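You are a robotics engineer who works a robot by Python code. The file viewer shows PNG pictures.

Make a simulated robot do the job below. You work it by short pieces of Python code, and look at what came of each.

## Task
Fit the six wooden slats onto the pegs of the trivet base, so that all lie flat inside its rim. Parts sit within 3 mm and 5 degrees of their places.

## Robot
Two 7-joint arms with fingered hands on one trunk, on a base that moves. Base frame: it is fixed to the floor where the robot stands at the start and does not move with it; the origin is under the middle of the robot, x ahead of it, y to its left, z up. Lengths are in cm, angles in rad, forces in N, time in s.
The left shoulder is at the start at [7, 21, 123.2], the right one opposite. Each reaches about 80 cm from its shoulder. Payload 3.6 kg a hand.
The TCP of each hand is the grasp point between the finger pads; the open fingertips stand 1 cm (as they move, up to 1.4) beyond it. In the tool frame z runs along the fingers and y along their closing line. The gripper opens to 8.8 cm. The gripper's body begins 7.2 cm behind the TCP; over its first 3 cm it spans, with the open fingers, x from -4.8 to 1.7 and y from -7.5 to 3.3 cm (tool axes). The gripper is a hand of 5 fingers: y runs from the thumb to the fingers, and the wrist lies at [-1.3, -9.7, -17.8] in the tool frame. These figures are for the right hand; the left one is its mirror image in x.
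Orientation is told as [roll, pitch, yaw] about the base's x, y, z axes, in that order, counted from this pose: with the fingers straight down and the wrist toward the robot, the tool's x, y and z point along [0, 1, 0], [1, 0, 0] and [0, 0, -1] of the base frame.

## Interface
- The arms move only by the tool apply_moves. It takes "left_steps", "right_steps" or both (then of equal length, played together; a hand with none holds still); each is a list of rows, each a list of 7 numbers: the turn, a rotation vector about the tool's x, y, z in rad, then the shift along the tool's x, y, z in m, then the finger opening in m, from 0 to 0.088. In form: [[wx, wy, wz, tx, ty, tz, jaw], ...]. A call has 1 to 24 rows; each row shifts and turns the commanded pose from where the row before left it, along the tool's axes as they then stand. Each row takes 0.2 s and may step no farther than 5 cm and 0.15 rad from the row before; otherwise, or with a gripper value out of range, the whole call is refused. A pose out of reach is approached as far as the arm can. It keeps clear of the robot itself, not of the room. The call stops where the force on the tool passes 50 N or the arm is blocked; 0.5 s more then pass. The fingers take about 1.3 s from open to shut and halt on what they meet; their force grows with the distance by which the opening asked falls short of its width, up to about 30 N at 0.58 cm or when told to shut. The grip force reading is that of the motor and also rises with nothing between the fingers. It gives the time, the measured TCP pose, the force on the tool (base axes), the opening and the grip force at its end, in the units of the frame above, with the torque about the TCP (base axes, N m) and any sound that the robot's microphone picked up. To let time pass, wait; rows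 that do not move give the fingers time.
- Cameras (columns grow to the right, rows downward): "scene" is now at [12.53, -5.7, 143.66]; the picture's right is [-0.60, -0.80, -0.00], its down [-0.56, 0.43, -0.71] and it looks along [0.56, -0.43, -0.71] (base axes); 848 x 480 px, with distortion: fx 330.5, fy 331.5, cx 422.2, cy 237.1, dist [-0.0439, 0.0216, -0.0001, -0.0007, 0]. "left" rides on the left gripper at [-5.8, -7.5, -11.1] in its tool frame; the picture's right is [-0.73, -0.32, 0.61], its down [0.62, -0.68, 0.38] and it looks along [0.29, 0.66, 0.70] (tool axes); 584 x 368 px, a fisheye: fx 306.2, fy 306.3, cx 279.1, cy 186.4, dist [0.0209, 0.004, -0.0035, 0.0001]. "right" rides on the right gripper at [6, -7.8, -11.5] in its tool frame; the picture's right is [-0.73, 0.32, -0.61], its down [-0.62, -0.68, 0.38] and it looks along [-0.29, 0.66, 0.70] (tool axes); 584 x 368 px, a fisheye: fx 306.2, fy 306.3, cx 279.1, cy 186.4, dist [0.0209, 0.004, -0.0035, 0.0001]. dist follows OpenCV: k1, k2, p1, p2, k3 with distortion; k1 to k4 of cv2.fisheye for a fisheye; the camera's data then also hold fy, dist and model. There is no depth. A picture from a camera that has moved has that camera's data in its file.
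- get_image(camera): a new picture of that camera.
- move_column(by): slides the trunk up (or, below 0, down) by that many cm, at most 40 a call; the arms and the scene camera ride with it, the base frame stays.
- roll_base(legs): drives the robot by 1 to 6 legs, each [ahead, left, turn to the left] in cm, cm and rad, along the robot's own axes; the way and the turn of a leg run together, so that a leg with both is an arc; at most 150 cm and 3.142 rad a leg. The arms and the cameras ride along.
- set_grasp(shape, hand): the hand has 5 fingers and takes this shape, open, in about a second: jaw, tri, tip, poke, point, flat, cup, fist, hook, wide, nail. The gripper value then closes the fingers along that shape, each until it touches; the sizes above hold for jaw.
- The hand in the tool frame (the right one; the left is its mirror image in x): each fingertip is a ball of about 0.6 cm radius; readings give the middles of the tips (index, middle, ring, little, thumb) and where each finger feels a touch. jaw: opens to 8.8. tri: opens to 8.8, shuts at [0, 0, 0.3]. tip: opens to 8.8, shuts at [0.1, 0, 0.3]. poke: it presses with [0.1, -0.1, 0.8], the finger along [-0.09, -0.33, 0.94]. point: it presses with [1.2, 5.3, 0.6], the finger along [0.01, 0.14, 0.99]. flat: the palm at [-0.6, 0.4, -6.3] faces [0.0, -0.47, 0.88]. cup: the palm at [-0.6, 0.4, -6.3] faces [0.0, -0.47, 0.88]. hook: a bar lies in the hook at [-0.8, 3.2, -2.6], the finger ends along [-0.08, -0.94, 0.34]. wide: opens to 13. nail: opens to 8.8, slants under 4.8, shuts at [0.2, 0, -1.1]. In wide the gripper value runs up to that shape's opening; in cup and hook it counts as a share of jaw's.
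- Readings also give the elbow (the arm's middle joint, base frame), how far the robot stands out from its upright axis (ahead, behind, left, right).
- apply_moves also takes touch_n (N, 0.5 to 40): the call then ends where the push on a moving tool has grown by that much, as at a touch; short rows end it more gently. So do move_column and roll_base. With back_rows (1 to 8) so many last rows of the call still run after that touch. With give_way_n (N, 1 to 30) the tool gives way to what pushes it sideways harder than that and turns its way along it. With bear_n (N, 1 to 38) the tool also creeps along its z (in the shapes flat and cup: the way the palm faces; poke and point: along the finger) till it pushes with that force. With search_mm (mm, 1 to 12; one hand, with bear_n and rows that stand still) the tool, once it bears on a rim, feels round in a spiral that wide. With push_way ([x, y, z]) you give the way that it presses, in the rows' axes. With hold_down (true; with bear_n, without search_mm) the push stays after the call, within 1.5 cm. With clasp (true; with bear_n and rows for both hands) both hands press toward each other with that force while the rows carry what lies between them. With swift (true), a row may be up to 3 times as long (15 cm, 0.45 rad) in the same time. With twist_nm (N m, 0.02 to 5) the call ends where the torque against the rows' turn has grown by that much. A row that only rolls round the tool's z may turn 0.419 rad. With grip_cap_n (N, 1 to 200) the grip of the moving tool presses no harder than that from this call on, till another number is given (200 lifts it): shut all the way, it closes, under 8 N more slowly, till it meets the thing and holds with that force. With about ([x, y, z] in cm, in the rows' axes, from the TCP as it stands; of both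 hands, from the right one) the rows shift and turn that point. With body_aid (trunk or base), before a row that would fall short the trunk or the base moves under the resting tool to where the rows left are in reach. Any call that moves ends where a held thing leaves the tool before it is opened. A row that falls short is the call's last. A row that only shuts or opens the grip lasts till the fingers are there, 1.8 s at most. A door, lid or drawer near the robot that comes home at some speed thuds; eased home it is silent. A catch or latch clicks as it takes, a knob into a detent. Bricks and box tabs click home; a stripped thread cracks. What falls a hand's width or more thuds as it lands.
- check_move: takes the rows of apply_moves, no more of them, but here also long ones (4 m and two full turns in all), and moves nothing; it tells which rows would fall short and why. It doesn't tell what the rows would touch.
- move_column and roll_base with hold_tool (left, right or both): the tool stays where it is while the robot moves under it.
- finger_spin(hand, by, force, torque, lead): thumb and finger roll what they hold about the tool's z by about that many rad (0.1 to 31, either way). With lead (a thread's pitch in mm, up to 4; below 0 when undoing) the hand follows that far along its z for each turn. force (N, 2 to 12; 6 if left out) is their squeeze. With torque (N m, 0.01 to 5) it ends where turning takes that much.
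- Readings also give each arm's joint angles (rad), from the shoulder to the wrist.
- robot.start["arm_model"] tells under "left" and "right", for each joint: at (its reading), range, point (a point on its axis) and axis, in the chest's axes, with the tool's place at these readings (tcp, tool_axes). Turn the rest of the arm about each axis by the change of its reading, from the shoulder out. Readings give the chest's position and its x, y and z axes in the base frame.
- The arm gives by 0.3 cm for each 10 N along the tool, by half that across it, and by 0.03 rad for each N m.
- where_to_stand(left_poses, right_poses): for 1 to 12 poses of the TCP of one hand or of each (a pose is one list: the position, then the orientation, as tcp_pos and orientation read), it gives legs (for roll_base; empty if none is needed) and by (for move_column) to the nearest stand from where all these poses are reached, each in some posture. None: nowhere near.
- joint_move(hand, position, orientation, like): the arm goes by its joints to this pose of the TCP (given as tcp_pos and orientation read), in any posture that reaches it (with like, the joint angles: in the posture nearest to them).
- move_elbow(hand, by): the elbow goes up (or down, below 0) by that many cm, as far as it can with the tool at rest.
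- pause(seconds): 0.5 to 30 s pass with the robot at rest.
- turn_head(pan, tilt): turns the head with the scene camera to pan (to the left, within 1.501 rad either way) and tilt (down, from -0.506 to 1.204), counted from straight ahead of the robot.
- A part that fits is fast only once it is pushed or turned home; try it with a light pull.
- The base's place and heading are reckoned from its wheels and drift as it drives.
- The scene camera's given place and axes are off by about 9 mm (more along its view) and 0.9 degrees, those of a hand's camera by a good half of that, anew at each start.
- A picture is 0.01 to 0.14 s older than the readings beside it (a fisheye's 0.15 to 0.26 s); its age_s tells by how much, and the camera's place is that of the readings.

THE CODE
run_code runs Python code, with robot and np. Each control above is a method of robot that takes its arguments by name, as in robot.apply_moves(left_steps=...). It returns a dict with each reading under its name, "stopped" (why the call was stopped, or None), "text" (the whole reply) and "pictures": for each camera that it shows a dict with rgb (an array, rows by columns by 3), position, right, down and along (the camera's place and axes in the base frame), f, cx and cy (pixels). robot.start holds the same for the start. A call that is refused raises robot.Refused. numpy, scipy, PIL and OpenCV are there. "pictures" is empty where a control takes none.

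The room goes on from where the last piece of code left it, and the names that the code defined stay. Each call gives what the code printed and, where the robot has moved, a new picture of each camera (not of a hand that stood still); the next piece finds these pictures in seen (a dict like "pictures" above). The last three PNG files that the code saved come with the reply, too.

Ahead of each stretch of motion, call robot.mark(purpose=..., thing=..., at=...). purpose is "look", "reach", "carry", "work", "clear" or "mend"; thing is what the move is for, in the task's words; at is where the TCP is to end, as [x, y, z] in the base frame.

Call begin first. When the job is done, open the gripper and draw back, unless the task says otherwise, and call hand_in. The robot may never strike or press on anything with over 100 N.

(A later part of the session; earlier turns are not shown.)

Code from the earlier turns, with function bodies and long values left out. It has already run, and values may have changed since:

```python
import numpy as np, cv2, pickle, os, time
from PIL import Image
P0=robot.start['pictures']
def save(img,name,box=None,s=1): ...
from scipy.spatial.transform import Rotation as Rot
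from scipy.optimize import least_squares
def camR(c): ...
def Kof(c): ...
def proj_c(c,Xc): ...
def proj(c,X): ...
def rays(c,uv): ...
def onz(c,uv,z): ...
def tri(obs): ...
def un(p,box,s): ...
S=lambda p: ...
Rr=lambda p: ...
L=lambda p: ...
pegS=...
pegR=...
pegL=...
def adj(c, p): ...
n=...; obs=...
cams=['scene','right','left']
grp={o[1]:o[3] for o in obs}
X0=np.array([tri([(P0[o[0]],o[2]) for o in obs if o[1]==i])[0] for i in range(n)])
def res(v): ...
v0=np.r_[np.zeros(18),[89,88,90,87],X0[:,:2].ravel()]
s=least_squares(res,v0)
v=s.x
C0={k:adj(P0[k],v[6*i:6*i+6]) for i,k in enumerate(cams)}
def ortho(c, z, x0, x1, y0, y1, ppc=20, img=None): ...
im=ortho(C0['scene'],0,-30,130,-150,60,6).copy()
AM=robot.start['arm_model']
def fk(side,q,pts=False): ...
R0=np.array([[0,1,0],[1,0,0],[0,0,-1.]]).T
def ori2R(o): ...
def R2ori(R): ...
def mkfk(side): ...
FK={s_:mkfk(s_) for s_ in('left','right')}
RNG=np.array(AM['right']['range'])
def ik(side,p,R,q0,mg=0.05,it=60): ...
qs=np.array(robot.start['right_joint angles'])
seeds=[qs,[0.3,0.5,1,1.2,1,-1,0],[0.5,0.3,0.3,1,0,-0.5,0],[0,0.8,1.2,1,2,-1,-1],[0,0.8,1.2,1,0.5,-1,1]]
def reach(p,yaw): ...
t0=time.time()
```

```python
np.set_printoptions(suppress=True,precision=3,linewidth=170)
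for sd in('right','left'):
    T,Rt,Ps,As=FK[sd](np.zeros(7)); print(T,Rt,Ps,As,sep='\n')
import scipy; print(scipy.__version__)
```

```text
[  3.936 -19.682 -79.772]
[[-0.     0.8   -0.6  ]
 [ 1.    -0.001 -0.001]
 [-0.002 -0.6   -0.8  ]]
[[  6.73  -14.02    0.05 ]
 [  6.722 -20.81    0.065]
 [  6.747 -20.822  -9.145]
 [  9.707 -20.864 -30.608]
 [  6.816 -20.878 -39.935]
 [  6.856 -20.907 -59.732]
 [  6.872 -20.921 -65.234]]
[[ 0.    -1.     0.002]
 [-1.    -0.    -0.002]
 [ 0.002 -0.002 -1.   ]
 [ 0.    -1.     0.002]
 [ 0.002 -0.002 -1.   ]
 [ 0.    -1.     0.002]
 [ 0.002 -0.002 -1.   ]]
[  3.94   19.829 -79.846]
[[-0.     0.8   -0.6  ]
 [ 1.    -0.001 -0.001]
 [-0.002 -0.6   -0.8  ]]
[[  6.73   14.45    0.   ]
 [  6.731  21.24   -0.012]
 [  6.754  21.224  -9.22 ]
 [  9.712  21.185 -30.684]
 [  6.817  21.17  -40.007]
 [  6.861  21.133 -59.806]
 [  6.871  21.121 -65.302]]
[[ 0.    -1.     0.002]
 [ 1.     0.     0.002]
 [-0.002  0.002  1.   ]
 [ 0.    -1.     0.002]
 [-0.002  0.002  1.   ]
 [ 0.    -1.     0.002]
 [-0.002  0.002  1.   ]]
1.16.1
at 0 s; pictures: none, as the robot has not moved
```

```python
SH=np.array([6.72,-20.81,0.065]); UA=np.array([2.93,0,-30.67]); FA=np.array([-2.91,0,-29.12])
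TZ=np.array([[0,0.8,-0.6],[1,0,0],[0,-0.6,-0.8]]); WT=TZ.T@np.array([-2.95,1.25,-20.03])
def Ry(a): return np.array([[np.cos(a),0,np.sin(a)],[0,1,0],[-np.sin(a),0,np.cos(a)]])
q4t=np.linspace(0.2,2.51,300); d4t=np.array([np.linalg.norm(UA+Ry(-a)@FA) for a in q4t])
SW=np.linspace(-np.pi,np.pi,73)[:-1]
def iks(p,R):
    W=p-R@WT; v=W-SH; d=np.linalg.norm(v)
    if d>d4t[0] or d<d4t[-1]: return None
    q4=np.interp(-d,-d4t,q4t); w0=UA+Ry(-q4)@FA; n=v/d; n0=w0/np.linalg.norm(w0)
    b=np.cross([0,0,-1.],n); b/=np.linalg.norm(b); c=np.cross(n,b)
    b0=np.array([0,-1.,0]); c0=np.cross(n0,b0)
    Rb=np.stack([n,b,c],1)@np.stack([n0,b0,c0],1).T
    Rs=Rot.from_rotvec(SW[:,None]*n).as_matrix()@Rb
    E=SH+Rs@UA
    e=Rot.from_matrix(Rs).as_euler('YXZ'); qa=-e
    qb=np.c_[qa[:,0]+np.pi,np.pi-qa[:,1],qa[:,2]+np.pi]; qb[:,0]=(qb[:,0]+2.2)%(2*np.pi)-2.2; qb[:,2]=(qb[:,2]+np.pi)%(2*np.pi)-np.pi
    Rw=np.transpose(Rs@Ry(-q4),(0,2,1))@(R@TZ.T)
    w=-Rot.from_matrix(Rw).as_euler('ZYZ'); wb=np.c_[(w[:,0]+2*np.pi)%(2*np.pi)-np.pi,-w[:,1],(w[:,2]+2*np.pi)%(2*np.pi)-np.pi]
    Q=np.array([np.c_[a,np.full(len(SW),q4),b_] for a in(qa,qb) for b_ in(w,wb)])
    M=np.minimum(Q-RNG[:,0],RNG[:,1]-Q)
    return Q,M,E,d
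def marg(p,yaw,full=False):
    r=iks(np.array(p,float),ori2R([0,0,yaw]))
    if r is None: return -1 if not full else None
    Q,M,E,d=r; m=M.min(2); m=np.minimum(m,(59.9-d)/10)
    m=np.where(E[None,:,1]<-14,m,-1)
    i=np.unravel_index(m.argmax(),m.shape)
    return m[i] if not full else (m[i],Q[i],E[i[1]],d)
import warnings; warnings.filterwarnings('ignore')
r=iks(np.array(AM['right']['tcp']),ori2R([0,0,0])); Q=r[0].reshape(-1,7); print(Q[np.argmin(np.abs(Q-qs).sum(1))],qs)
for dz in(-20,-27,-34,-42):
  for yaw in (1.44,-1.70):
    print('dz',dz,'yaw',yaw)
    for x in (65,60,55,50,45,40,35,30):
        print(x,' '.join(('%2d'%(10*m) if m>0 else ' .') for m in[marg([x,y,dz],yaw) for y in range(20,-71,-5)]))
print('  ',' '.join('%2d'%abs(y) for y in range(20,-71,-5)))
```

```text
[-1.147  1.322  1.624  2.095  1.537 -1.406  0.28 ] [-1.094  1.319  1.578  2.098  1.527 -1.414  0.278]
dz -20 yaw 1.44
65  .  .  .  .  0  1  1  1  0  .  .  .  .  .  .  .  .  .  .
60  .  .  2  4  5  5  4  4  3  2  1  0  .  .  .  .  .  .  .
55  .  4  5  6  6  5  5  5  4  3  2  1  0  .  .  .  .  .  .
50  3  5  6  6  6  6  6  5  4  4  3  2  2  0  .  .  .  .  .
45  4  5  6  7  6  5  5  5  4  4  4  4  3  2  0  .  .  .  .
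40  4  5  6  5  4  3  3  3  3  4  5  4  3  2  1  .  .  .  .
35  4  5  4  3  2  1  1  1  2  2  3  5  4  3  1  0  .  .  .
30  4  4  2  1  0  .  .  .  0  1  2  3  4  3  2  0  .  .  .
dz -20 yaw -1.7
65  .  .  .  .  .  .  .  .  .  .  1  1  0  .  .  .  .  .  .
60  .  .  .  .  .  .  .  .  .  .  .  0  1  2  3  1  .  .  .
55  .  .  .  .  .  .  .  .  .  .  .  .  0  2  3  4  3  0  .
50  .  .  .  .  .  .  0  0  .  .  .  .  0  1  2  3  4  4  1
45  .  .  .  .  .  .  0  0  0  .  .  0  0  1  2  3  4  5  4
40  .  .  .  .  .  0  0  0  0  .  0  0  1  1  2  3  4  5  6
35  .  .  .  .  .  0  1  0  0  .  0  0  1  1  2  3  4  5  6
30  .  .  .  .  .  1  2  1  0  .  .  .  0  1  2  3  4  6  7
dz -27 yaw 1.44
65  .  .  .  .  .  0  0  0  0  .  .  .  .  .  .  .  .  .  .
60  .  .  1  3  4  5  5  4  4  3  2  0  .  .  .  .  .  .  .
55  .  3  5  6  6  6  6  5  5  4  3  2  1  .  .  .  .  .  .
50  3  4  6  7  7  6  6  6  5  4  4  3  2  1  .  .  .  .  .
45  3  5  6  7  6  6  6  6  5  5  4  3  2  1  0  .  .  .  .
40  4  5  6  5  4  4  4  4  4  5  4  4  4  3  2  0  .  .  .
35  4  5  4  3  2  2  2  2  2  3  4  5  5  4  2  1  .  .  .
30  4  4  3  2  1  0  0  0  0  1  2  4  5  4  3  1  .  .  .
dz -27 yaw -1.7
65  .  .  .  .  .  .  .  .  .  0  0  0  0  .  .  .  .  .  .
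60  .  .  .  .  .  .  .  .  .  .  0  1  1  2  2  0  .  .  .
55  .  .  .  .  .  .  .  .  0  0  0  0  1  2  3  4  2  .  .
50  .  .  .  .  .  .  0  0  0  0  0  0  0  1  2  3  4  3  0
45  .  .  .  .  .  0  0  0  0  .  0  0  1  1  2  3  4  5  4
40  .  .  .  .  .  0  1  0  0  0  0  1  1  2  3  3  4  5  6
35  .  .  .  .  .  0  1  1  0  .  0  1  1  2  3  3  4  5  6
30  .  .  .  .  .  1  1  1  0  .  0  0  0  1  2  3  4  5  6
dz -34 yaw 1.44
65  .  .  .  .  .  .  .  .  .  .  .  .  .  .  .  .  .  .  .
60  .  .  .  1  3  3  4  4  3  2  1  .  .  .  .  .  .  .  .
55  .  2  4  6  7  6  6  6  5  5  4  3  1  .  .  .  .  .  .
50  2  4  6  7  7  7  7  6  6  5  4  4  3  1  .  .  .  .  .
45  3  5  6  7  7  7  7  7  6  6  5  4  3  2  1  .  .  .  .
40  4  5  7  6  5  5  5  5  5  6  5  5  3  3  2  0  .  .  .
35  4  5  5  4  3  3  3  3  3  4  5  5  4  4  2  1  .  .  .
30  4  5  4  3  2  1  1  1  2  2  3  5  6  5  4  2  .  .  .
dz -34 yaw -1.7
65  .  .  .  .  .  .  .  .  .  .  .  .  .  .  .  .  .  .  .
60  .  .  .  .  .  .  .  .  0  0  0  1  2  2  0  .  .  .  .
55  .  .  .  .  .  .  0  0  0  0  0  0  1  2  3  3  1  .  .
50  .  .  .  .  .  .  0  0  0  0  0  0  0  1  2  3  5  2  .
45  .  .  .  .  .  0  0  0  0  0  0  0  0  1  2  3  4  5  2
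40  .  .  .  .  .  0  0  0  0  0  0  0  0  1  2  3  4  5  5
35  .  .  .  .  .  0  1  0  0  0  .  0  1  2  2  3  4  5  6
30  .  .  .  .  .  0  1  0  0  .  .  0  1  2  3  4  5  6  6
dz -42 yaw 1.44
65  .  .  .  .  .  .  .  .  .  .  .  .  .  .  .  .  .  .  .
60  .  .  .  .  0  1  1  1  0  .  .  .  .  .  .  .  .  .  .
55  .  .  1  3  4  5  5  5  5  4  2  0  .  .  .  .  .  .  .
50  .  3  5  6  7  7  7  7  6  6  5  4  2  .  .  .  .  .  .
45  3  4  6  7  8  7  8  8  7  6  6  5  4  3  0  .  .  .  .
40  3  5  6  7  7  7  6  6  7  7  6  6  5  3  2  .  .  .  .
35  4  5  7  6  5  5  5  5  5  6  7  6  5  4  3  1  .  .  .
30  4  5  6  5  4  3  3  3  4  4  5  6  6  5  3  2  .  .  .
dz -42 yaw -1.7
65  .  .  .  .  .  .  .  .  .  .  .  .  .  .  .  .  .  .  .
60  .  .  .  .  .  .  .  .  0  0  1  1  0  .  .  .  .  .  .
55  .  .  .  .  .  .  0  0  0  1  1  1  2  2  2  0  .  .  .
50  .  .  .  .  .  .  0  0  0  0  0  1  1  2  3  4  2  .  .
45  .  .  .  .  .  .  0  0  0  0  0  1  1  1  2  3  5  2  .
40  .  .  .  .  .  0  0  0  0  0  0  0  0  1  2  3  4  5  2
35  .  .  .  .  .  0  1  0  0  0  0  0  0  1  2  3  4  5  5
30  .  .  .  .  .  0  0  0  0  .  .  .  .  1  2  3  4  5  6
   20 15 10  5  0  5 10 15 20 25 30 35 40 45 50 55 60 65 70
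at 0 s; pictures: none, as the robot has not moved
```

```python
YP=np.radians(82.7); YN=YP-np.pi
slat0={'A':(63.1,-49.5),'B':(62.5,-55.1),'C':(61.95,-60.6),'D':(61.25,-66.1),'E':(60.5,-71.3),'F':(60.0,-76.7)}
flip={'A':0,'B':1,'C':1,'D':0,'E':1,'F':0}; slot={'A':4,'B':5,'C':2,'D':6,'E':1,'F':3}
poses=[(np.r_[slat0[k],90.5],YN if flip[k] else YP,k) for k in 'BEF']+[(np.array([66.3,-17.4,90]),YP,'1'),(np.array([66.3,-17.4,97]),YP,'1h'),(np.r_[slat0['B'],97],YN,'Bh'),(np.r_[slat0['F'],97],YP,'Fh')]
def rel(p,yaw,st):
    bx,by,h,cz=st; d=p[:2]-[bx+0.3,by-0.25]; c,s_=np.cos(h),np.sin(h)
    return np.array([c*d[0]+s_*d[1],-s_*d[0]+c*d[1],p[2]-cz]),yaw-h
out=[]
t0=time.time()
for bx in(12,16,20,24):
  for by in(-16,-20,-24,-28):
    for h in(-0.4,-0.25,-0.127,0,0.13,0.26):
      for cz in(115,123,131):
        ms=[marg(*rel(p,y,(bx,by,h,cz))) for p,y,k in poses]
        out.append((min(ms),bx,by,h,cz,np.round(ms,2)))
out.sort(key=lambda a:-a[0])
for o in out[:12]: print(o)
print()
for bx in (12,16,20,24):
  for by in (-16,-20,-24,-28):
    print([o for o in out if o[1]==bx and o[2]==by][0])
print(time.time()-t0)
```

```text
(np.float64(0.13573117587601446), 24, -24, 0.26, 123, array([0.21, 0.39, 0.24, 0.51, 0.42, 0.14, 0.17]))
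(np.float64(0.12601820047793777), 20, -24, 0.26, 123, array([0.21, 0.43, 0.18, 0.66, 0.56, 0.19, 0.13]))
(np.float64(0.11855460640256066), 24, -28, 0.26, 123, array([0.14, 0.31, 0.38, 0.59, 0.5 , 0.12, 0.3 ]))
(np.float64(0.11005431972766), 24, -24, 0.13, 123, array([0.11, 0.37, 0.26, 0.62, 0.53, 0.11, 0.19]))
(np.float64(0.10903888982688459), 20, -28, 0.26, 123, array([0.13, 0.37, 0.33, 0.73, 0.64, 0.11, 0.26]))
(np.float64(0.09639449443314829), 16, -28, 0.26, 123, array([0.11, 0.37, 0.26, 0.77, 0.74, 0.1 , 0.21]))
(np.float64(0.07805765713803714), 20, -24, 0.13, 123, array([0.08, 0.37, 0.19, 0.77, 0.69, 0.11, 0.14]))
(np.float64(0.06709945682802498), 24, -28, 0.26, 115, array([0.11, 0.2 , 0.28, 0.49, 0.46, 0.07, 0.17]))
(np.float64(0.06566867076186078), 24, -24, -0.25, 131, array([0.07, 0.11, 0.17, 0.45, 0.49, 0.07, 0.16]))
(np.float64(0.06523449847807195), 20, -28, 0.26, 115, array([0.1 , 0.33, 0.24, 0.63, 0.6 , 0.07, 0.13]))
(np.float64(0.06375409026284196), 20, -28, -0.127, 131, array([0.06, 0.1 , 0.27, 0.42, 0.47, 0.07, 0.24]))
(np.float64(0.062449683084089935), 24, -28, -0.25, 131, array([0.06, 0.09, 0.31, 0.33, 0.37, 0.07, 0.25]))

(-1, 12, -16, -0.4, 115, array([ 0.06,  0.14, -1.  , -1.  , -1.  ,  0.03, -1.  ]))
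(-1, 12, -20, -0.4, 115, array([ 0.07,  0.13, -1.  , -1.  , -1.  ,  0.04, -1.  ]))
(np.float64(-0.036313763770318586), 12, -24, 0.26, 123, array([ 0.11,  0.41, -0.02,  0.74,  0.71,  0.16, -0.04]))
(np.float64(0.06231062963428924), 12, -28, 0.26, 123, array([0.06, 0.32, 0.13, 0.75, 0.71, 0.08, 0.13]))
(-1, 16, -16, -0.4, 115, array([ 0.08,  0.13, -1.  ,  0.35,  0.36,  0.06, -1.  ]))
(np.float64(-0.1367599275455884), 16, -20, 0.26, 123, array([ 0.23,  0.49, -0.14,  0.76,  0.67,  0.21, -0.13]))
(np.float64(0.060516428367575426), 16, -24, 0.26, 123, array([0.17, 0.41, 0.1 , 0.77, 0.73, 0.18, 0.06]))
(np.float64(0.09639449443314829), 16, -28, 0.26, 123, array([0.11, 0.37, 0.26, 0.77, 0.74, 0.1 , 0.21]))
(np.float64(-0.3361445568329955), 20, -16, 0.13, 115, array([ 0.21,  0.47, -0.27,  0.56,  0.53,  0.14, -0.34]))
(np.float64(-0.0206951291606845), 20, -20, 0.13, 123, array([ 0.16,  0.43, -0.01,  0.71,  0.62,  0.15, -0.02]))
(np.float64(0.12601820047793777), 20, -24, 0.26, 123, array([0.21, 0.43, 0.18, 0.66, 0.56, 0.19, 0.13]))
(np.float64(0.10903888982688459), 20, -28, 0.26, 123, array([0.13, 0.37, 0.33, 0.73, 0.64, 0.11, 0.26]))
(np.float64(-0.13665698031059548), 24, -16, 0.13, 123, array([ 0.24,  0.47, -0.13,  0.51,  0.41,  0.23, -0.14]))
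(np.float64(0.06225225182106575), 24, -20, 0.26, 131, array([0.1 , 0.45, 0.06, 0.62, 0.47, 0.28, 0.08]))
(np.float64(0.13573117587601446), 24, -24, 0.26, 123, array([0.21, 0.39, 0.24, 0.51, 0.42, 0.14, 0.17]))
(np.float64(0.11855460640256066), 24, -28, 0.26, 123, array([0.14, 0.31, 0.38, 0.59, 0.5 , 0.12, 0.3 ]))
1.3336765766143799
at 0 s; pictures: none, as the robot has not moved
```

```python
S2=lambda p:un(p,(340,160),3.5)
print(tri([(C0['scene'],S2((543,713))),(C0['right'],Rr((510,1300)))]))
print(tri([(C0['scene'],S2((590,573))),(C0['right'],Rr((610,1303)))]))
print(tri([(C0['scene'],S2((688,388))),(C0['right'],Rr((822,1375)))]))
print('leg foot',tri([(C0['scene'],S2((190,765))),(C0['right'],Rr((190,850)))]))
print('low shelf',tri([(C0['scene'],S2((200,700))),(C0['right'],Rr((235,822)))]))
print(onz(C0['scene'],[S((180,925)),S2((1036,85))],87.1))
for z in(0,8,12):print(z,onz(C0['scene'],[S2((543,713)),S2((672,912))],z))
save(P0['right']['rgb'],'a.png',(40,220,300,368),5)
```

```text
(array([ 45.179, -65.133,   6.467]), [array([-0., -0.]), array([-0.,  0.])])
(array([ 44.67 , -64.228,  40.797]), [array([0., 0.]), array([ 0., -0.])])
(array([ 42.674, -67.506,  69.292]), [array([1.8, 0.4]), array([-0.2, -2.4])])
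leg foot (array([ 53.883, -21.743,  37.844]), [array([-0.5, -0.4]), array([-0.2,  0.6])])
low shelf (array([ 55.363, -24.375,  45.45 ]), [array([-0.6, -0.5]), array([-0.3,  0.9])])
[[  54.854   -8.034   87.1  ]
 [  39.73  -101.958   87.1  ]]
0 [[ 46.693 -67.977   0.   ]
 [ 20.906 -63.015   0.   ]]
8 [[ 44.815 -64.461   8.   ]
 [ 20.457 -59.774   8.   ]]
12 [[ 43.876 -62.703  12.   ]
 [ 20.232 -58.153  12.   ]]
at 0 s; pictures: a.png
```

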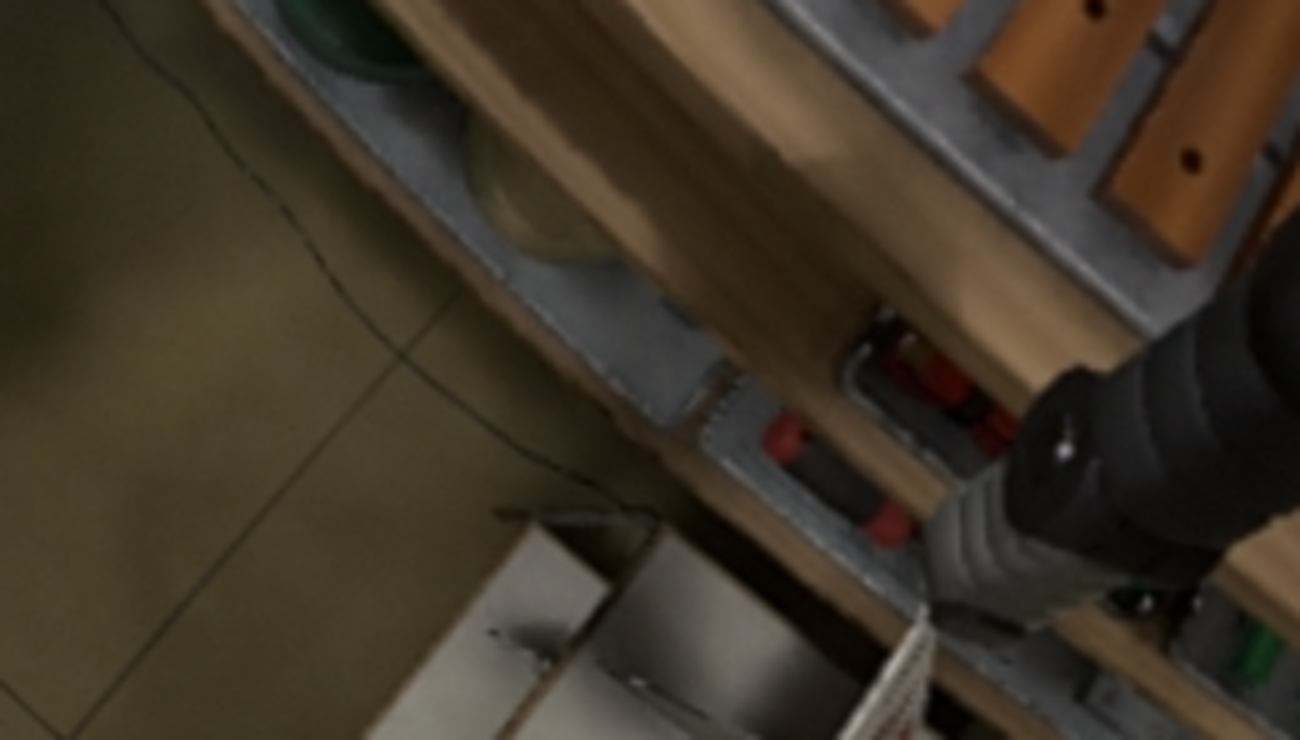

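```python
robot.mark(purpose="look",thing="floor between the robot and the bench",at=[38.2,-45.2,116.4])
r=robot.turn_head(pan=-0.7,tilt=1.15)
print(r['text'])
P1=r['pictures']
```

```text
time: 1.2
left_tcp_pos: [56.57, -4.65, 118.4]
left_orientation: [0.002, 0.001, 0.001]
left_force: [0.1, -0.3, -0.4]
left_torque: [0.04, 0.0, -0.01]
left_gripper_width: 8.78
left_grasp_force: 0.1
left_shape: jaw
left_fingertips: [[-0.48, 4.88, 0.19], [0.95, 4.97, 0.26], [2.28, 5.04, -0.06], [3.58, 4.75, -1.61], [-0.04, -5.07, 0.07]]
left_joint angles: [1.955, 0.185, -1.66, 1.475, 1.325, -1.414, 1.319]
left_elbow: [35.58, 23.82, 134.47]
right_tcp_pos: [38.19, -45.24, 116.41]
right_orientation: [0.003, 0.001, -0.001]
right_force: [-0.7, -0.2, -1.0]
right_torque: [0.0, 0.03, 0.0]
right_gripper_width: 8.75
right_grasp_force: 0.1
right_shape: jaw
right_fingertips: [[0.51, 4.91, 0.16], [-0.89, 5.01, 0.29], [-2.41, 5.06, -0.03], [-3.59, 4.79, -1.62], [0.01, -5.07, 0.13]]
right_joint angles: [-1.093, 1.318, 1.578, 2.098, 1.529, -1.415, 0.278]
right_elbow: [2.71, -51.32, 121.08]
trunk travel left (down, up): [-76.8, 17.2]
robot x, y, heading: [-0.06, -0.04, 0.001]
stands out: [62.9, 26.7, 29.7, 57.4]
chest position: [0.32, -0.26, 123.16]
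chest axes: [[1.0, 0.0, -0.0022], [0.0, 1.0, 0.0018], [0.0022, -0.0018, 1.0]]
head pan, tilt: [-0.702, 1.15]
at 1 s; pictures: scene
```

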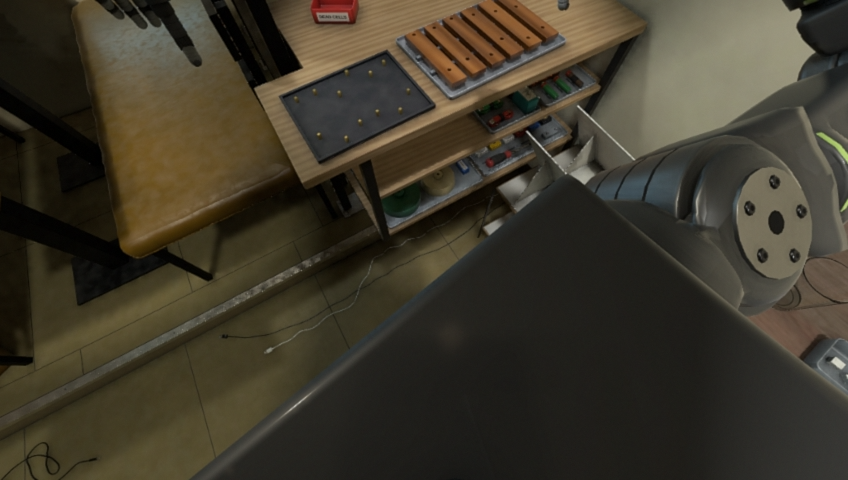

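```python
ST=dict(r)
def upd(r):
    global ST
    ST={**ST,**{k:v for k,v in r.items() if k!='pictures'}}; return r
def pose(h): return np.array(ST[h+'_tcp_pos'],float),ori2R(ST[h+'_orientation'])
def rows_from(p0,Ra,seq):
    rows=[];p=p0;R=Ra
    for p1,R1,j in seq:
        rows.append(list(Rot.from_matrix(R.T@R1).as_rotvec())+list(R.T@(p1-p)/100)+[float(j)/100]); p,R=p1,R1
    return [[float(a) for a in r_] for r_ in rows]
from scipy.interpolate import PchipInterpolator
def plan(start,wps,vmax=4.0,wmax=0.14,ease=True,n=None):
    # start,wps: [x,y,z,roll,pitch,yaw,jaw]; smooth curve through them, eased at both ends
    W=np.array([start]+list(wps),float)
    dl=np.maximum(np.linalg.norm(np.diff(W[:,:3],axis=0),axis=1)/vmax,np.linalg.norm(np.diff(W[:,3:6],axis=0),axis=1)/wmax)+1e-3
    f=PchipInterpolator(np.r_[0,np.cumsum(dl)],W) if len(W)>2 else (lambda t:W[0]+np.outer(t/dl.sum(),W[1]-W[0]))
    D=f(np.linspace(0,dl.sum(),400))
    ds=np.maximum(np.linalg.norm(np.diff(D[:,:3],axis=0),axis=1)/vmax,np.linalg.norm(np.diff(D[:,3:6],axis=0),axis=1)/wmax)+1e-7
    sarr=np.r_[0,np.cumsum(ds)]; tot=sarr[-1]
    N=n or max(1,int(np.ceil(tot+(1.6 if ease else 0))))
    while True:
        w=np.ones(N)
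        if ease and N>=2:
            w[0]=w[-1]=0.45
            if N>=5: w[1]=w[-2]=0.8
        w=w/w.sum()*tot
        if w.max()<=1.02 or n: break
        N+=1
    return np.stack([np.interp(np.cumsum(w),sarr,D[:,i]) for i in range(7)],1)
def cur(h,jaw=None): return np.r_[ST[h+'_tcp_pos'],ST[h+'_orientation'],ST[h+'_gripper_width'] if jaw is None else jaw]
def mkrows(start,Pn): return rows_from(np.array(start[:3]),ori2R(start[3:6]),[(a[:3],ori2R(a[3:6]),min(8.8,max(0,a[6]))) for a in Pn])
def show(h='right'):
    print('t',ST['time'],'stopped',ST['stopped'],{k[len(h)+1:]:v for k,v in ST.items() if k.startswith(h+'_')})
    ex=[l for l in ST['text'].split('\n') if not l.startswith(('left_','right_','time','trunk','stands','chest axes','head'))]; print(ex)
# post: lines of its edges on candidate planes
for uv in[(318,205),(300,150),(280,80),(262,20),(236,45),(285,215)]:
    d=rays(C0['scene'],uv)[0]; print(uv,[np.round(C0['scene']['position']+d*(x-C0['scene']['position'][0])/d[0],1) for x in(85,95)])
for st in[(18,-21,0.2,123),(18,-22,0.24,123),(19,-22,0.22,123),(19,-22,0.22,125),(20,-22,0.22,123)]:
    print(st,np.round([marg(*rel(p,y,st)) for p,y,k in poses],2))
s0=cur('left',8.8); Pn=plan(s0,[[38,17,107,0,0,-0.9,8.8]]); print(len(Pn),robot.check_move(left_steps=mkrows(s0,Pn))['text'])
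save(P0['scene']['rgb'],'a.png',(180,0,420,260),4)
```

```text
(318, 205) [array([ 85. , -22.2,  88.7]), array([ 95. , -24.6,  81. ])]
(300, 150) [array([ 85. , -21.8, 105.4]), array([ 95. , -24.2,  99.9])]
(280, 80) [array([ 85. , -21.9, 121. ]), array([ 95. , -24.3, 117.8])]
(262, 20) [array([ 85. , -21.8, 131.4]), array([ 95. , -24.2, 129.6])]
(236, 45) [array([ 85. , -16.2, 128.3]), array([ 95. , -17.8, 126.1])]
(285, 215) [array([ 85. , -13.4,  89.8]), array([ 95. , -14.6,  82.3])]
(18, -21, 0.2, 123) [ 0.18  0.43 -0.01  0.74  0.65  0.19 -0.02]
(18, -22, 0.24, 123) [0.21 0.43 0.06 0.72 0.63 0.2  0.02]
(19, -22, 0.22, 123) [0.2  0.42 0.08 0.7  0.61 0.19 0.04]
(19, -22, 0.22, 125) [0.13 0.43 0.04 0.73 0.63 0.21 0.06]
(20, -22, 0.22, 123) [0.21 0.42 0.1  0.66 0.57 0.2  0.06]
10 every row is in reach
left fingertips at the last pose, as now bent (base frame): [[40.5, 12.9, 106.7], [41.7, 13.7, 106.6], [42.8, 14.6, 106.9], [43.7, 15.6, 108.5], [34.8, 21.0, 106.8]]
at 1 s; pictures: scene, a.png
```

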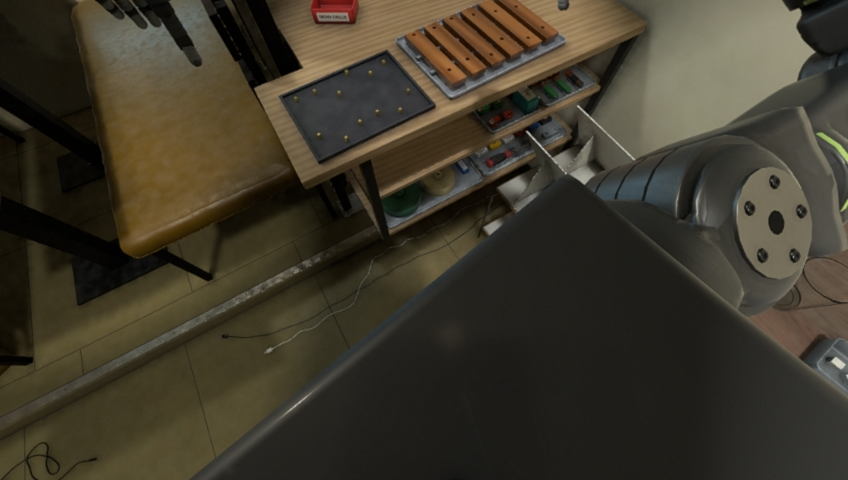

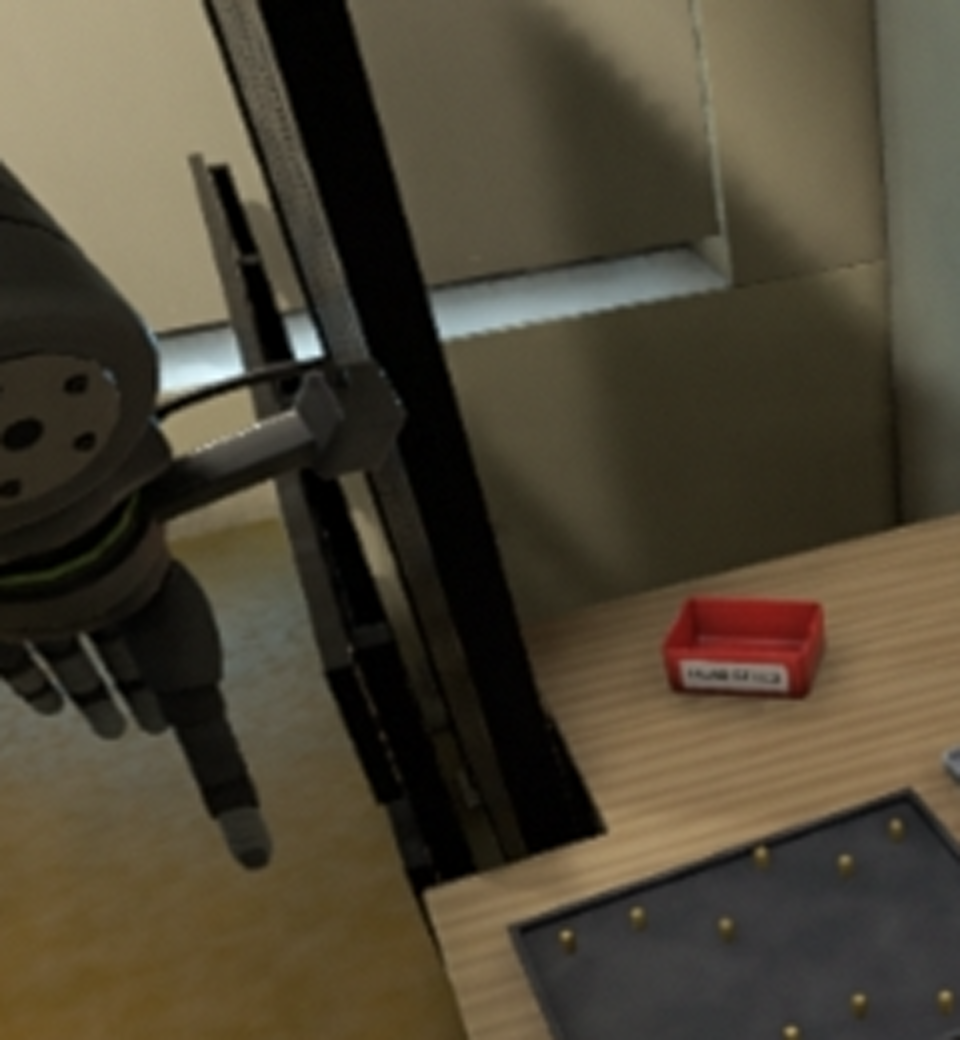

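```python
LOG=[]  # all pictures with state
def rec(r,tag=''):
    upd(r)
    for k,c in r['pictures'].items(): LOG.append(dict(cam=k,c=c,st=dict(ST),tag=tag))
    return r
s0=cur('left',8.8); Pn=plan(s0,[[39,16,99,0,0,-1.05,8.8]]); rows=mkrows(s0,Pn)
ck=robot.check_move(left_steps=rows)['text']; print(ck)
if ck.startswith('every row'):
    robot.mark(purpose="clear",thing="left hand out of the way of the trivet base",at=[39,16,99])
    r=upd(robot.apply_moves(left_steps=rows)); show('left'); P2=r['pictures']
    if not r['stopped']:
        robot.mark(purpose="reach",thing="wooden slats",at=[66.3,-59,116.4])
        th=0.21; d=Rot.from_euler('z',-th/2).apply([19.5,-22.8,0])
        r=upd(robot.roll_base(legs=[[float(d[0]),float(d[1]),th]])); print(r['text'])
```

```text
every row is in reach
left fingertips at the last pose, as now bent (base frame): [[40.9, 11.6, 98.7], [42.2, 12.2, 98.6], [43.4, 12.9, 98.9], [44.4, 13.7, 100.5], [36.4, 20.4, 98.8]]
t 4.3 stopped None {'tcp_pos': [38.95, 16.28, 99.05], 'orientation': [0.002, -0.001, -1.047], 'force': [0.8, 0.3, 0.2], 'torque': [0.03, 0.02, 0.02], 'gripper_width': 8.78, 'grasp_force': 0.1, 'shape': 'jaw', 'fingertips': [[-0.48, 4.88, 0.19], [0.95, 4.97, 0.26], [2.28, 5.04, -0.06], [3.58, 4.75, -1.61], [-0.04, -5.07, 0.07]], 'joint angles': [1.724, 1.241, -1.974, 2.332, 1.377, -0.705, 0.077], 'elbow': [19.26, 49.18, 123.76]}
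["left joints allow a turn about the tool's z of: [3.142, -0.698]", 'robot x, y, heading: [-0.06, -0.04, 0.001]', 'chest position: [0.19, -0.06, 122.75]']
time: 7.0
left_tcp_pos: [53.75, 1.28, 99.14]
left_orientation: [0.005, 0.0, -0.839]
left_force: [0.4, 0.7, -0.8]
left_torque: [-0.05, 0.0, 0.0]
left_gripper_width: 8.78
left_grasp_force: 0.0
left_shape: jaw
left_fingertips: [[-0.48, 4.88, 0.19], [0.95, 4.97, 0.26], [2.28, 5.04, -0.06], [3.58, 4.75, -1.61], [-0.04, -5.07, 0.07]]
left_joint angles: [1.724, 1.241, -1.974, 2.332, 1.377, -0.705, 0.077]
left_elbow: [27.83, 29.74, 123.52]
right_tcp_pos: [65.5, -59.15, 116.56]
right_orientation: [0.001, 0.002, 0.207]
right_force: [0.1, -0.5, -0.3]
right_torque: [-0.01, 0.0, -0.01]
right_gripper_width: 8.75
right_grasp_force: 0.1
right_shape: jaw
right_fingertips: [[0.51, 4.91, 0.16], [-0.89, 5.01, 0.29], [-2.41, 5.06, -0.03], [-3.59, 4.79, -1.62], [0.01, -5.07, 0.13]]
right_joint angles: [-1.091, 1.325, 1.583, 2.089, 1.534, -1.422, 0.276]
right_elbow: [32.21, -72.65, 121.0]
trunk travel left (down, up): [-76.5, 17.5]
robot x, y, heading: [18.85, -22.5, 0.206]
stands out: [45.3, 26.7, 56.0, 57.3]
chest position: [19.07, -22.63, 122.9]
chest axes: [[0.979, 0.2038, -0.0011], [-0.2038, 0.979, 0.0001], [0.0011, 0.0001, 1.0]]
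head pan, tilt: [-0.702, 1.15]
at 7 s; pictures: scene, right, left
```

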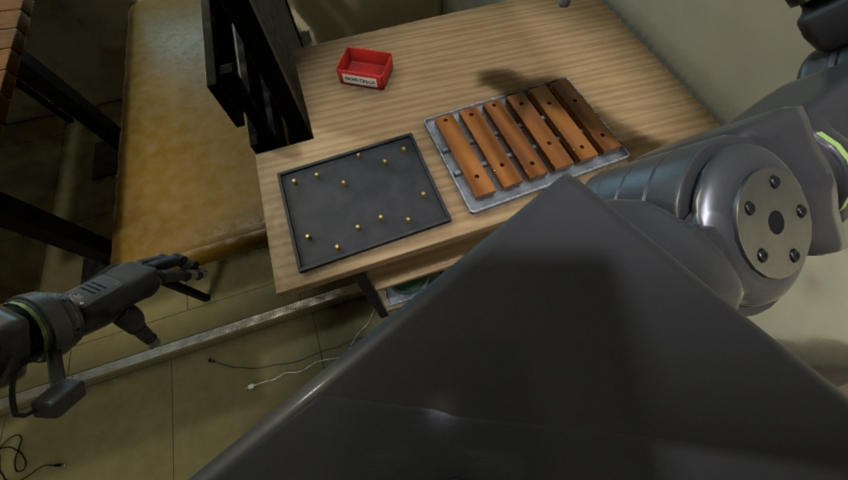

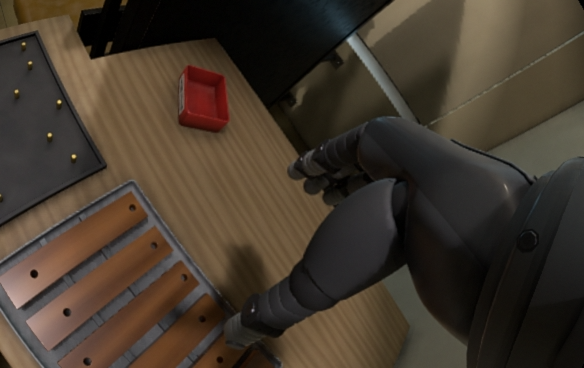

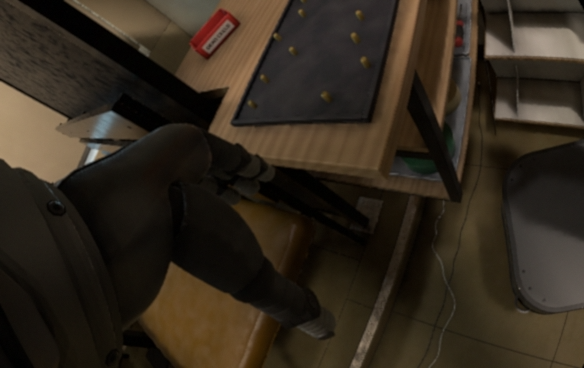

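```python
rec(r,'stand'); P3=r['pictures']
robot.mark(purpose="reach",thing="first wooden slat",at=[63.1,-49.5,90.6])
r=upd(robot.set_grasp(shape='tri',hand='right')); show()
s0=cur('right',8.8); Pn=plan(s0,[[65,-53,103.5,0,0,0.95,6.5]]); rows=mkrows(s0,Pn)
ck=robot.check_move(right_steps=rows)['text']; print(len(rows),ck)
if ck.startswith('every row'):
    r=rec(robot.apply_moves(right_steps=rows),'wayA'); show(); P4=r['pictures']; print(P4.keys())
    save(P4['right']['rgb'],'a.png',None,3)
```

```text
t 7.9 stopped None {'tcp_pos': [65.56, -59.06, 116.44], 'orientation': [0.001, 0.002, 0.207], 'force': [0.2, -1.3, -0.5], 'torque': [-0.03, 0.01, 0.0], 'gripper_width': 8.61, 'grasp_force': 0.0, 'shape': 'tri', 'fingertips': [[0.7, 4.93, 0.22], [-0.76, 5.01, 0.32], [-2.09, -0.6, -4.39], [-3.04, -0.78, -4.78], [0.01, -5.07, 0.13]], 'joint angles': [-1.091, 1.325, 1.583, 2.089, 1.532, -1.422, 0.276], 'elbow': [32.21, -72.28, 120.94]}
['robot x, y, heading: [18.85, -22.5, 0.206]', 'chest position: [19.13, -22.57, 122.95]']
7 every row is in reach
right fingertips at the last pose, as now bent (base frame): [[67.1, -48.6, 103.5], [68.3, -49.3, 103.4], [66.2, -54.7, 108.1], [66.9, -55.4, 108.4], [61.9, -57.0, 103.5]]
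t 10.8 stopped None {'tcp_pos': [64.58, -53.09, 103.68], 'orientation': [0.003, 0.003, 0.947], 'force': [0.1, 0.0, -0.4], 'torque': [-0.03, 0.01, -0.03], 'gripper_width': 5.31, 'grasp_force': 0.1, 'shape': 'tri', 'fingertips': [[0.67, 3.7, 0.5], [-0.77, 2.88, 0.27], [-2.15, -0.56, -4.77], [-3.05, -0.74, -5.31], [0.14, -2.45, 0.29]], 'joint angles': [-0.836, 1.29, 0.925, 2.059, 1.745, -1.15, -0.527], 'elbow': [32.76, -71.9, 117.92]}
["right joints allow a turn about the tool's z of: [1.222, -0.873]", 'robot x, y, heading: [18.85, -22.5, 0.206]', 'chest position: [19.07, -22.57, 123.19]']
dict_keys([])
Traceback (most recent call last):
  File "code13", line 9, in <module>
    save(P4['right']['rgb'],'a.png',None,3)
         ~~^^^^^^^^^
KeyError: 'right'
at 11 s; pictures: scene, right
```

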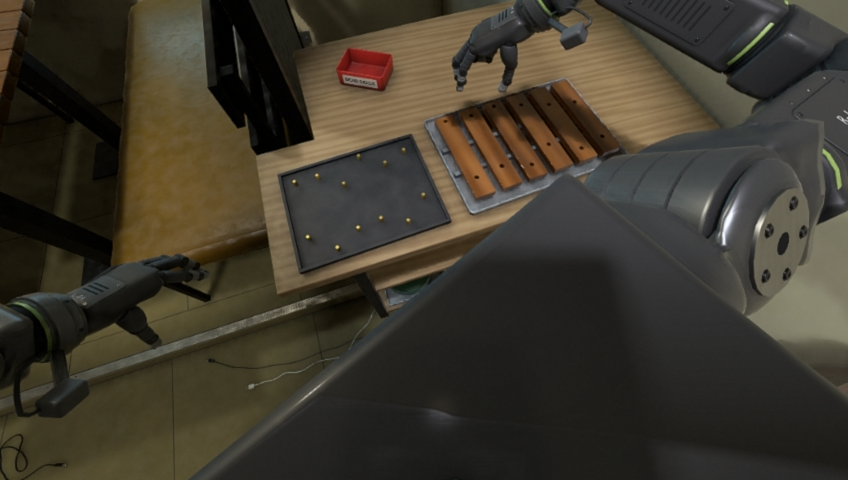

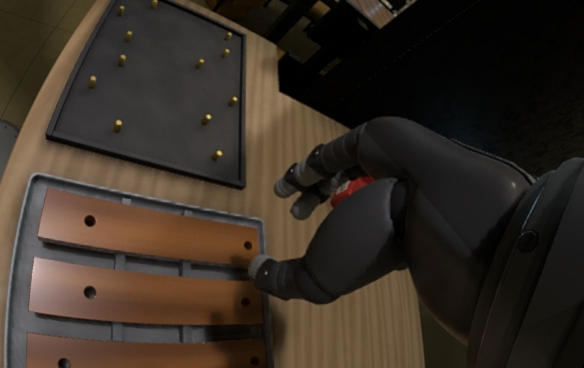

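```python
print(P3.keys(),P2.keys(),seen.keys())
def snap(tag,cams=('right','scene','left')):
    o={}
    for k in cams:
        g=robot.get_image(camera=k); c=g['pictures'][k]; o[k]=c
        LOG.append(dict(cam=k,c=c,st=dict(ST),tag=tag))
    return o
g=robot.get_image(camera='right'); print(g.keys(),g['text'])
P4=snap('wayA')
print({a:b for a,b in P4['right'].items() if a!='rgb'})
print(robot.check_move(right_steps=[[0,0,0,0,0,0,0.065]])['text'])
print(np.abs(g['pictures']['right']['rgb'].astype(float)-P4['right']['rgb']).mean())
save(P4['right']['rgb'],'a.png',(0,0,380,368),4)
save(P4['right']['rgb'],'b.png',(70,50,250,180),9)
```

```text
dict_keys([]) dict_keys([]) dict_keys(['scene', 'right', 'left'])
dict_keys(['stopped', 'text', 'taken', 'pictures']) taken
{'position': array([ 55.32, -55.88, 115.26]), 'right': array([ 0.78 , -0.16 ,  0.605]), 'down': array([ 0.108, -0.918, -0.382]), 'along': array([ 0.617,  0.364, -0.698]), 'f': 306.2, 'cx': 279.1, 'cy': 186.4, 'fy': 306.3, 'dist': array([ 0.021,  0.004, -0.004,  0.   ]), 'model': 'fisheye', 'age_s': 0.19}
every row is in reach
right fingertips at the last pose, as now bent (base frame): [[66.5, -49.5, 103.2], [67.4, -50.5, 103.4], [66.2, -54.7, 108.3], [66.9, -55.3, 108.9], [63.0, -55.6, 103.3]]
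2.1259383685725632
at 11 s; pictures: scene, a.png, b.png
```

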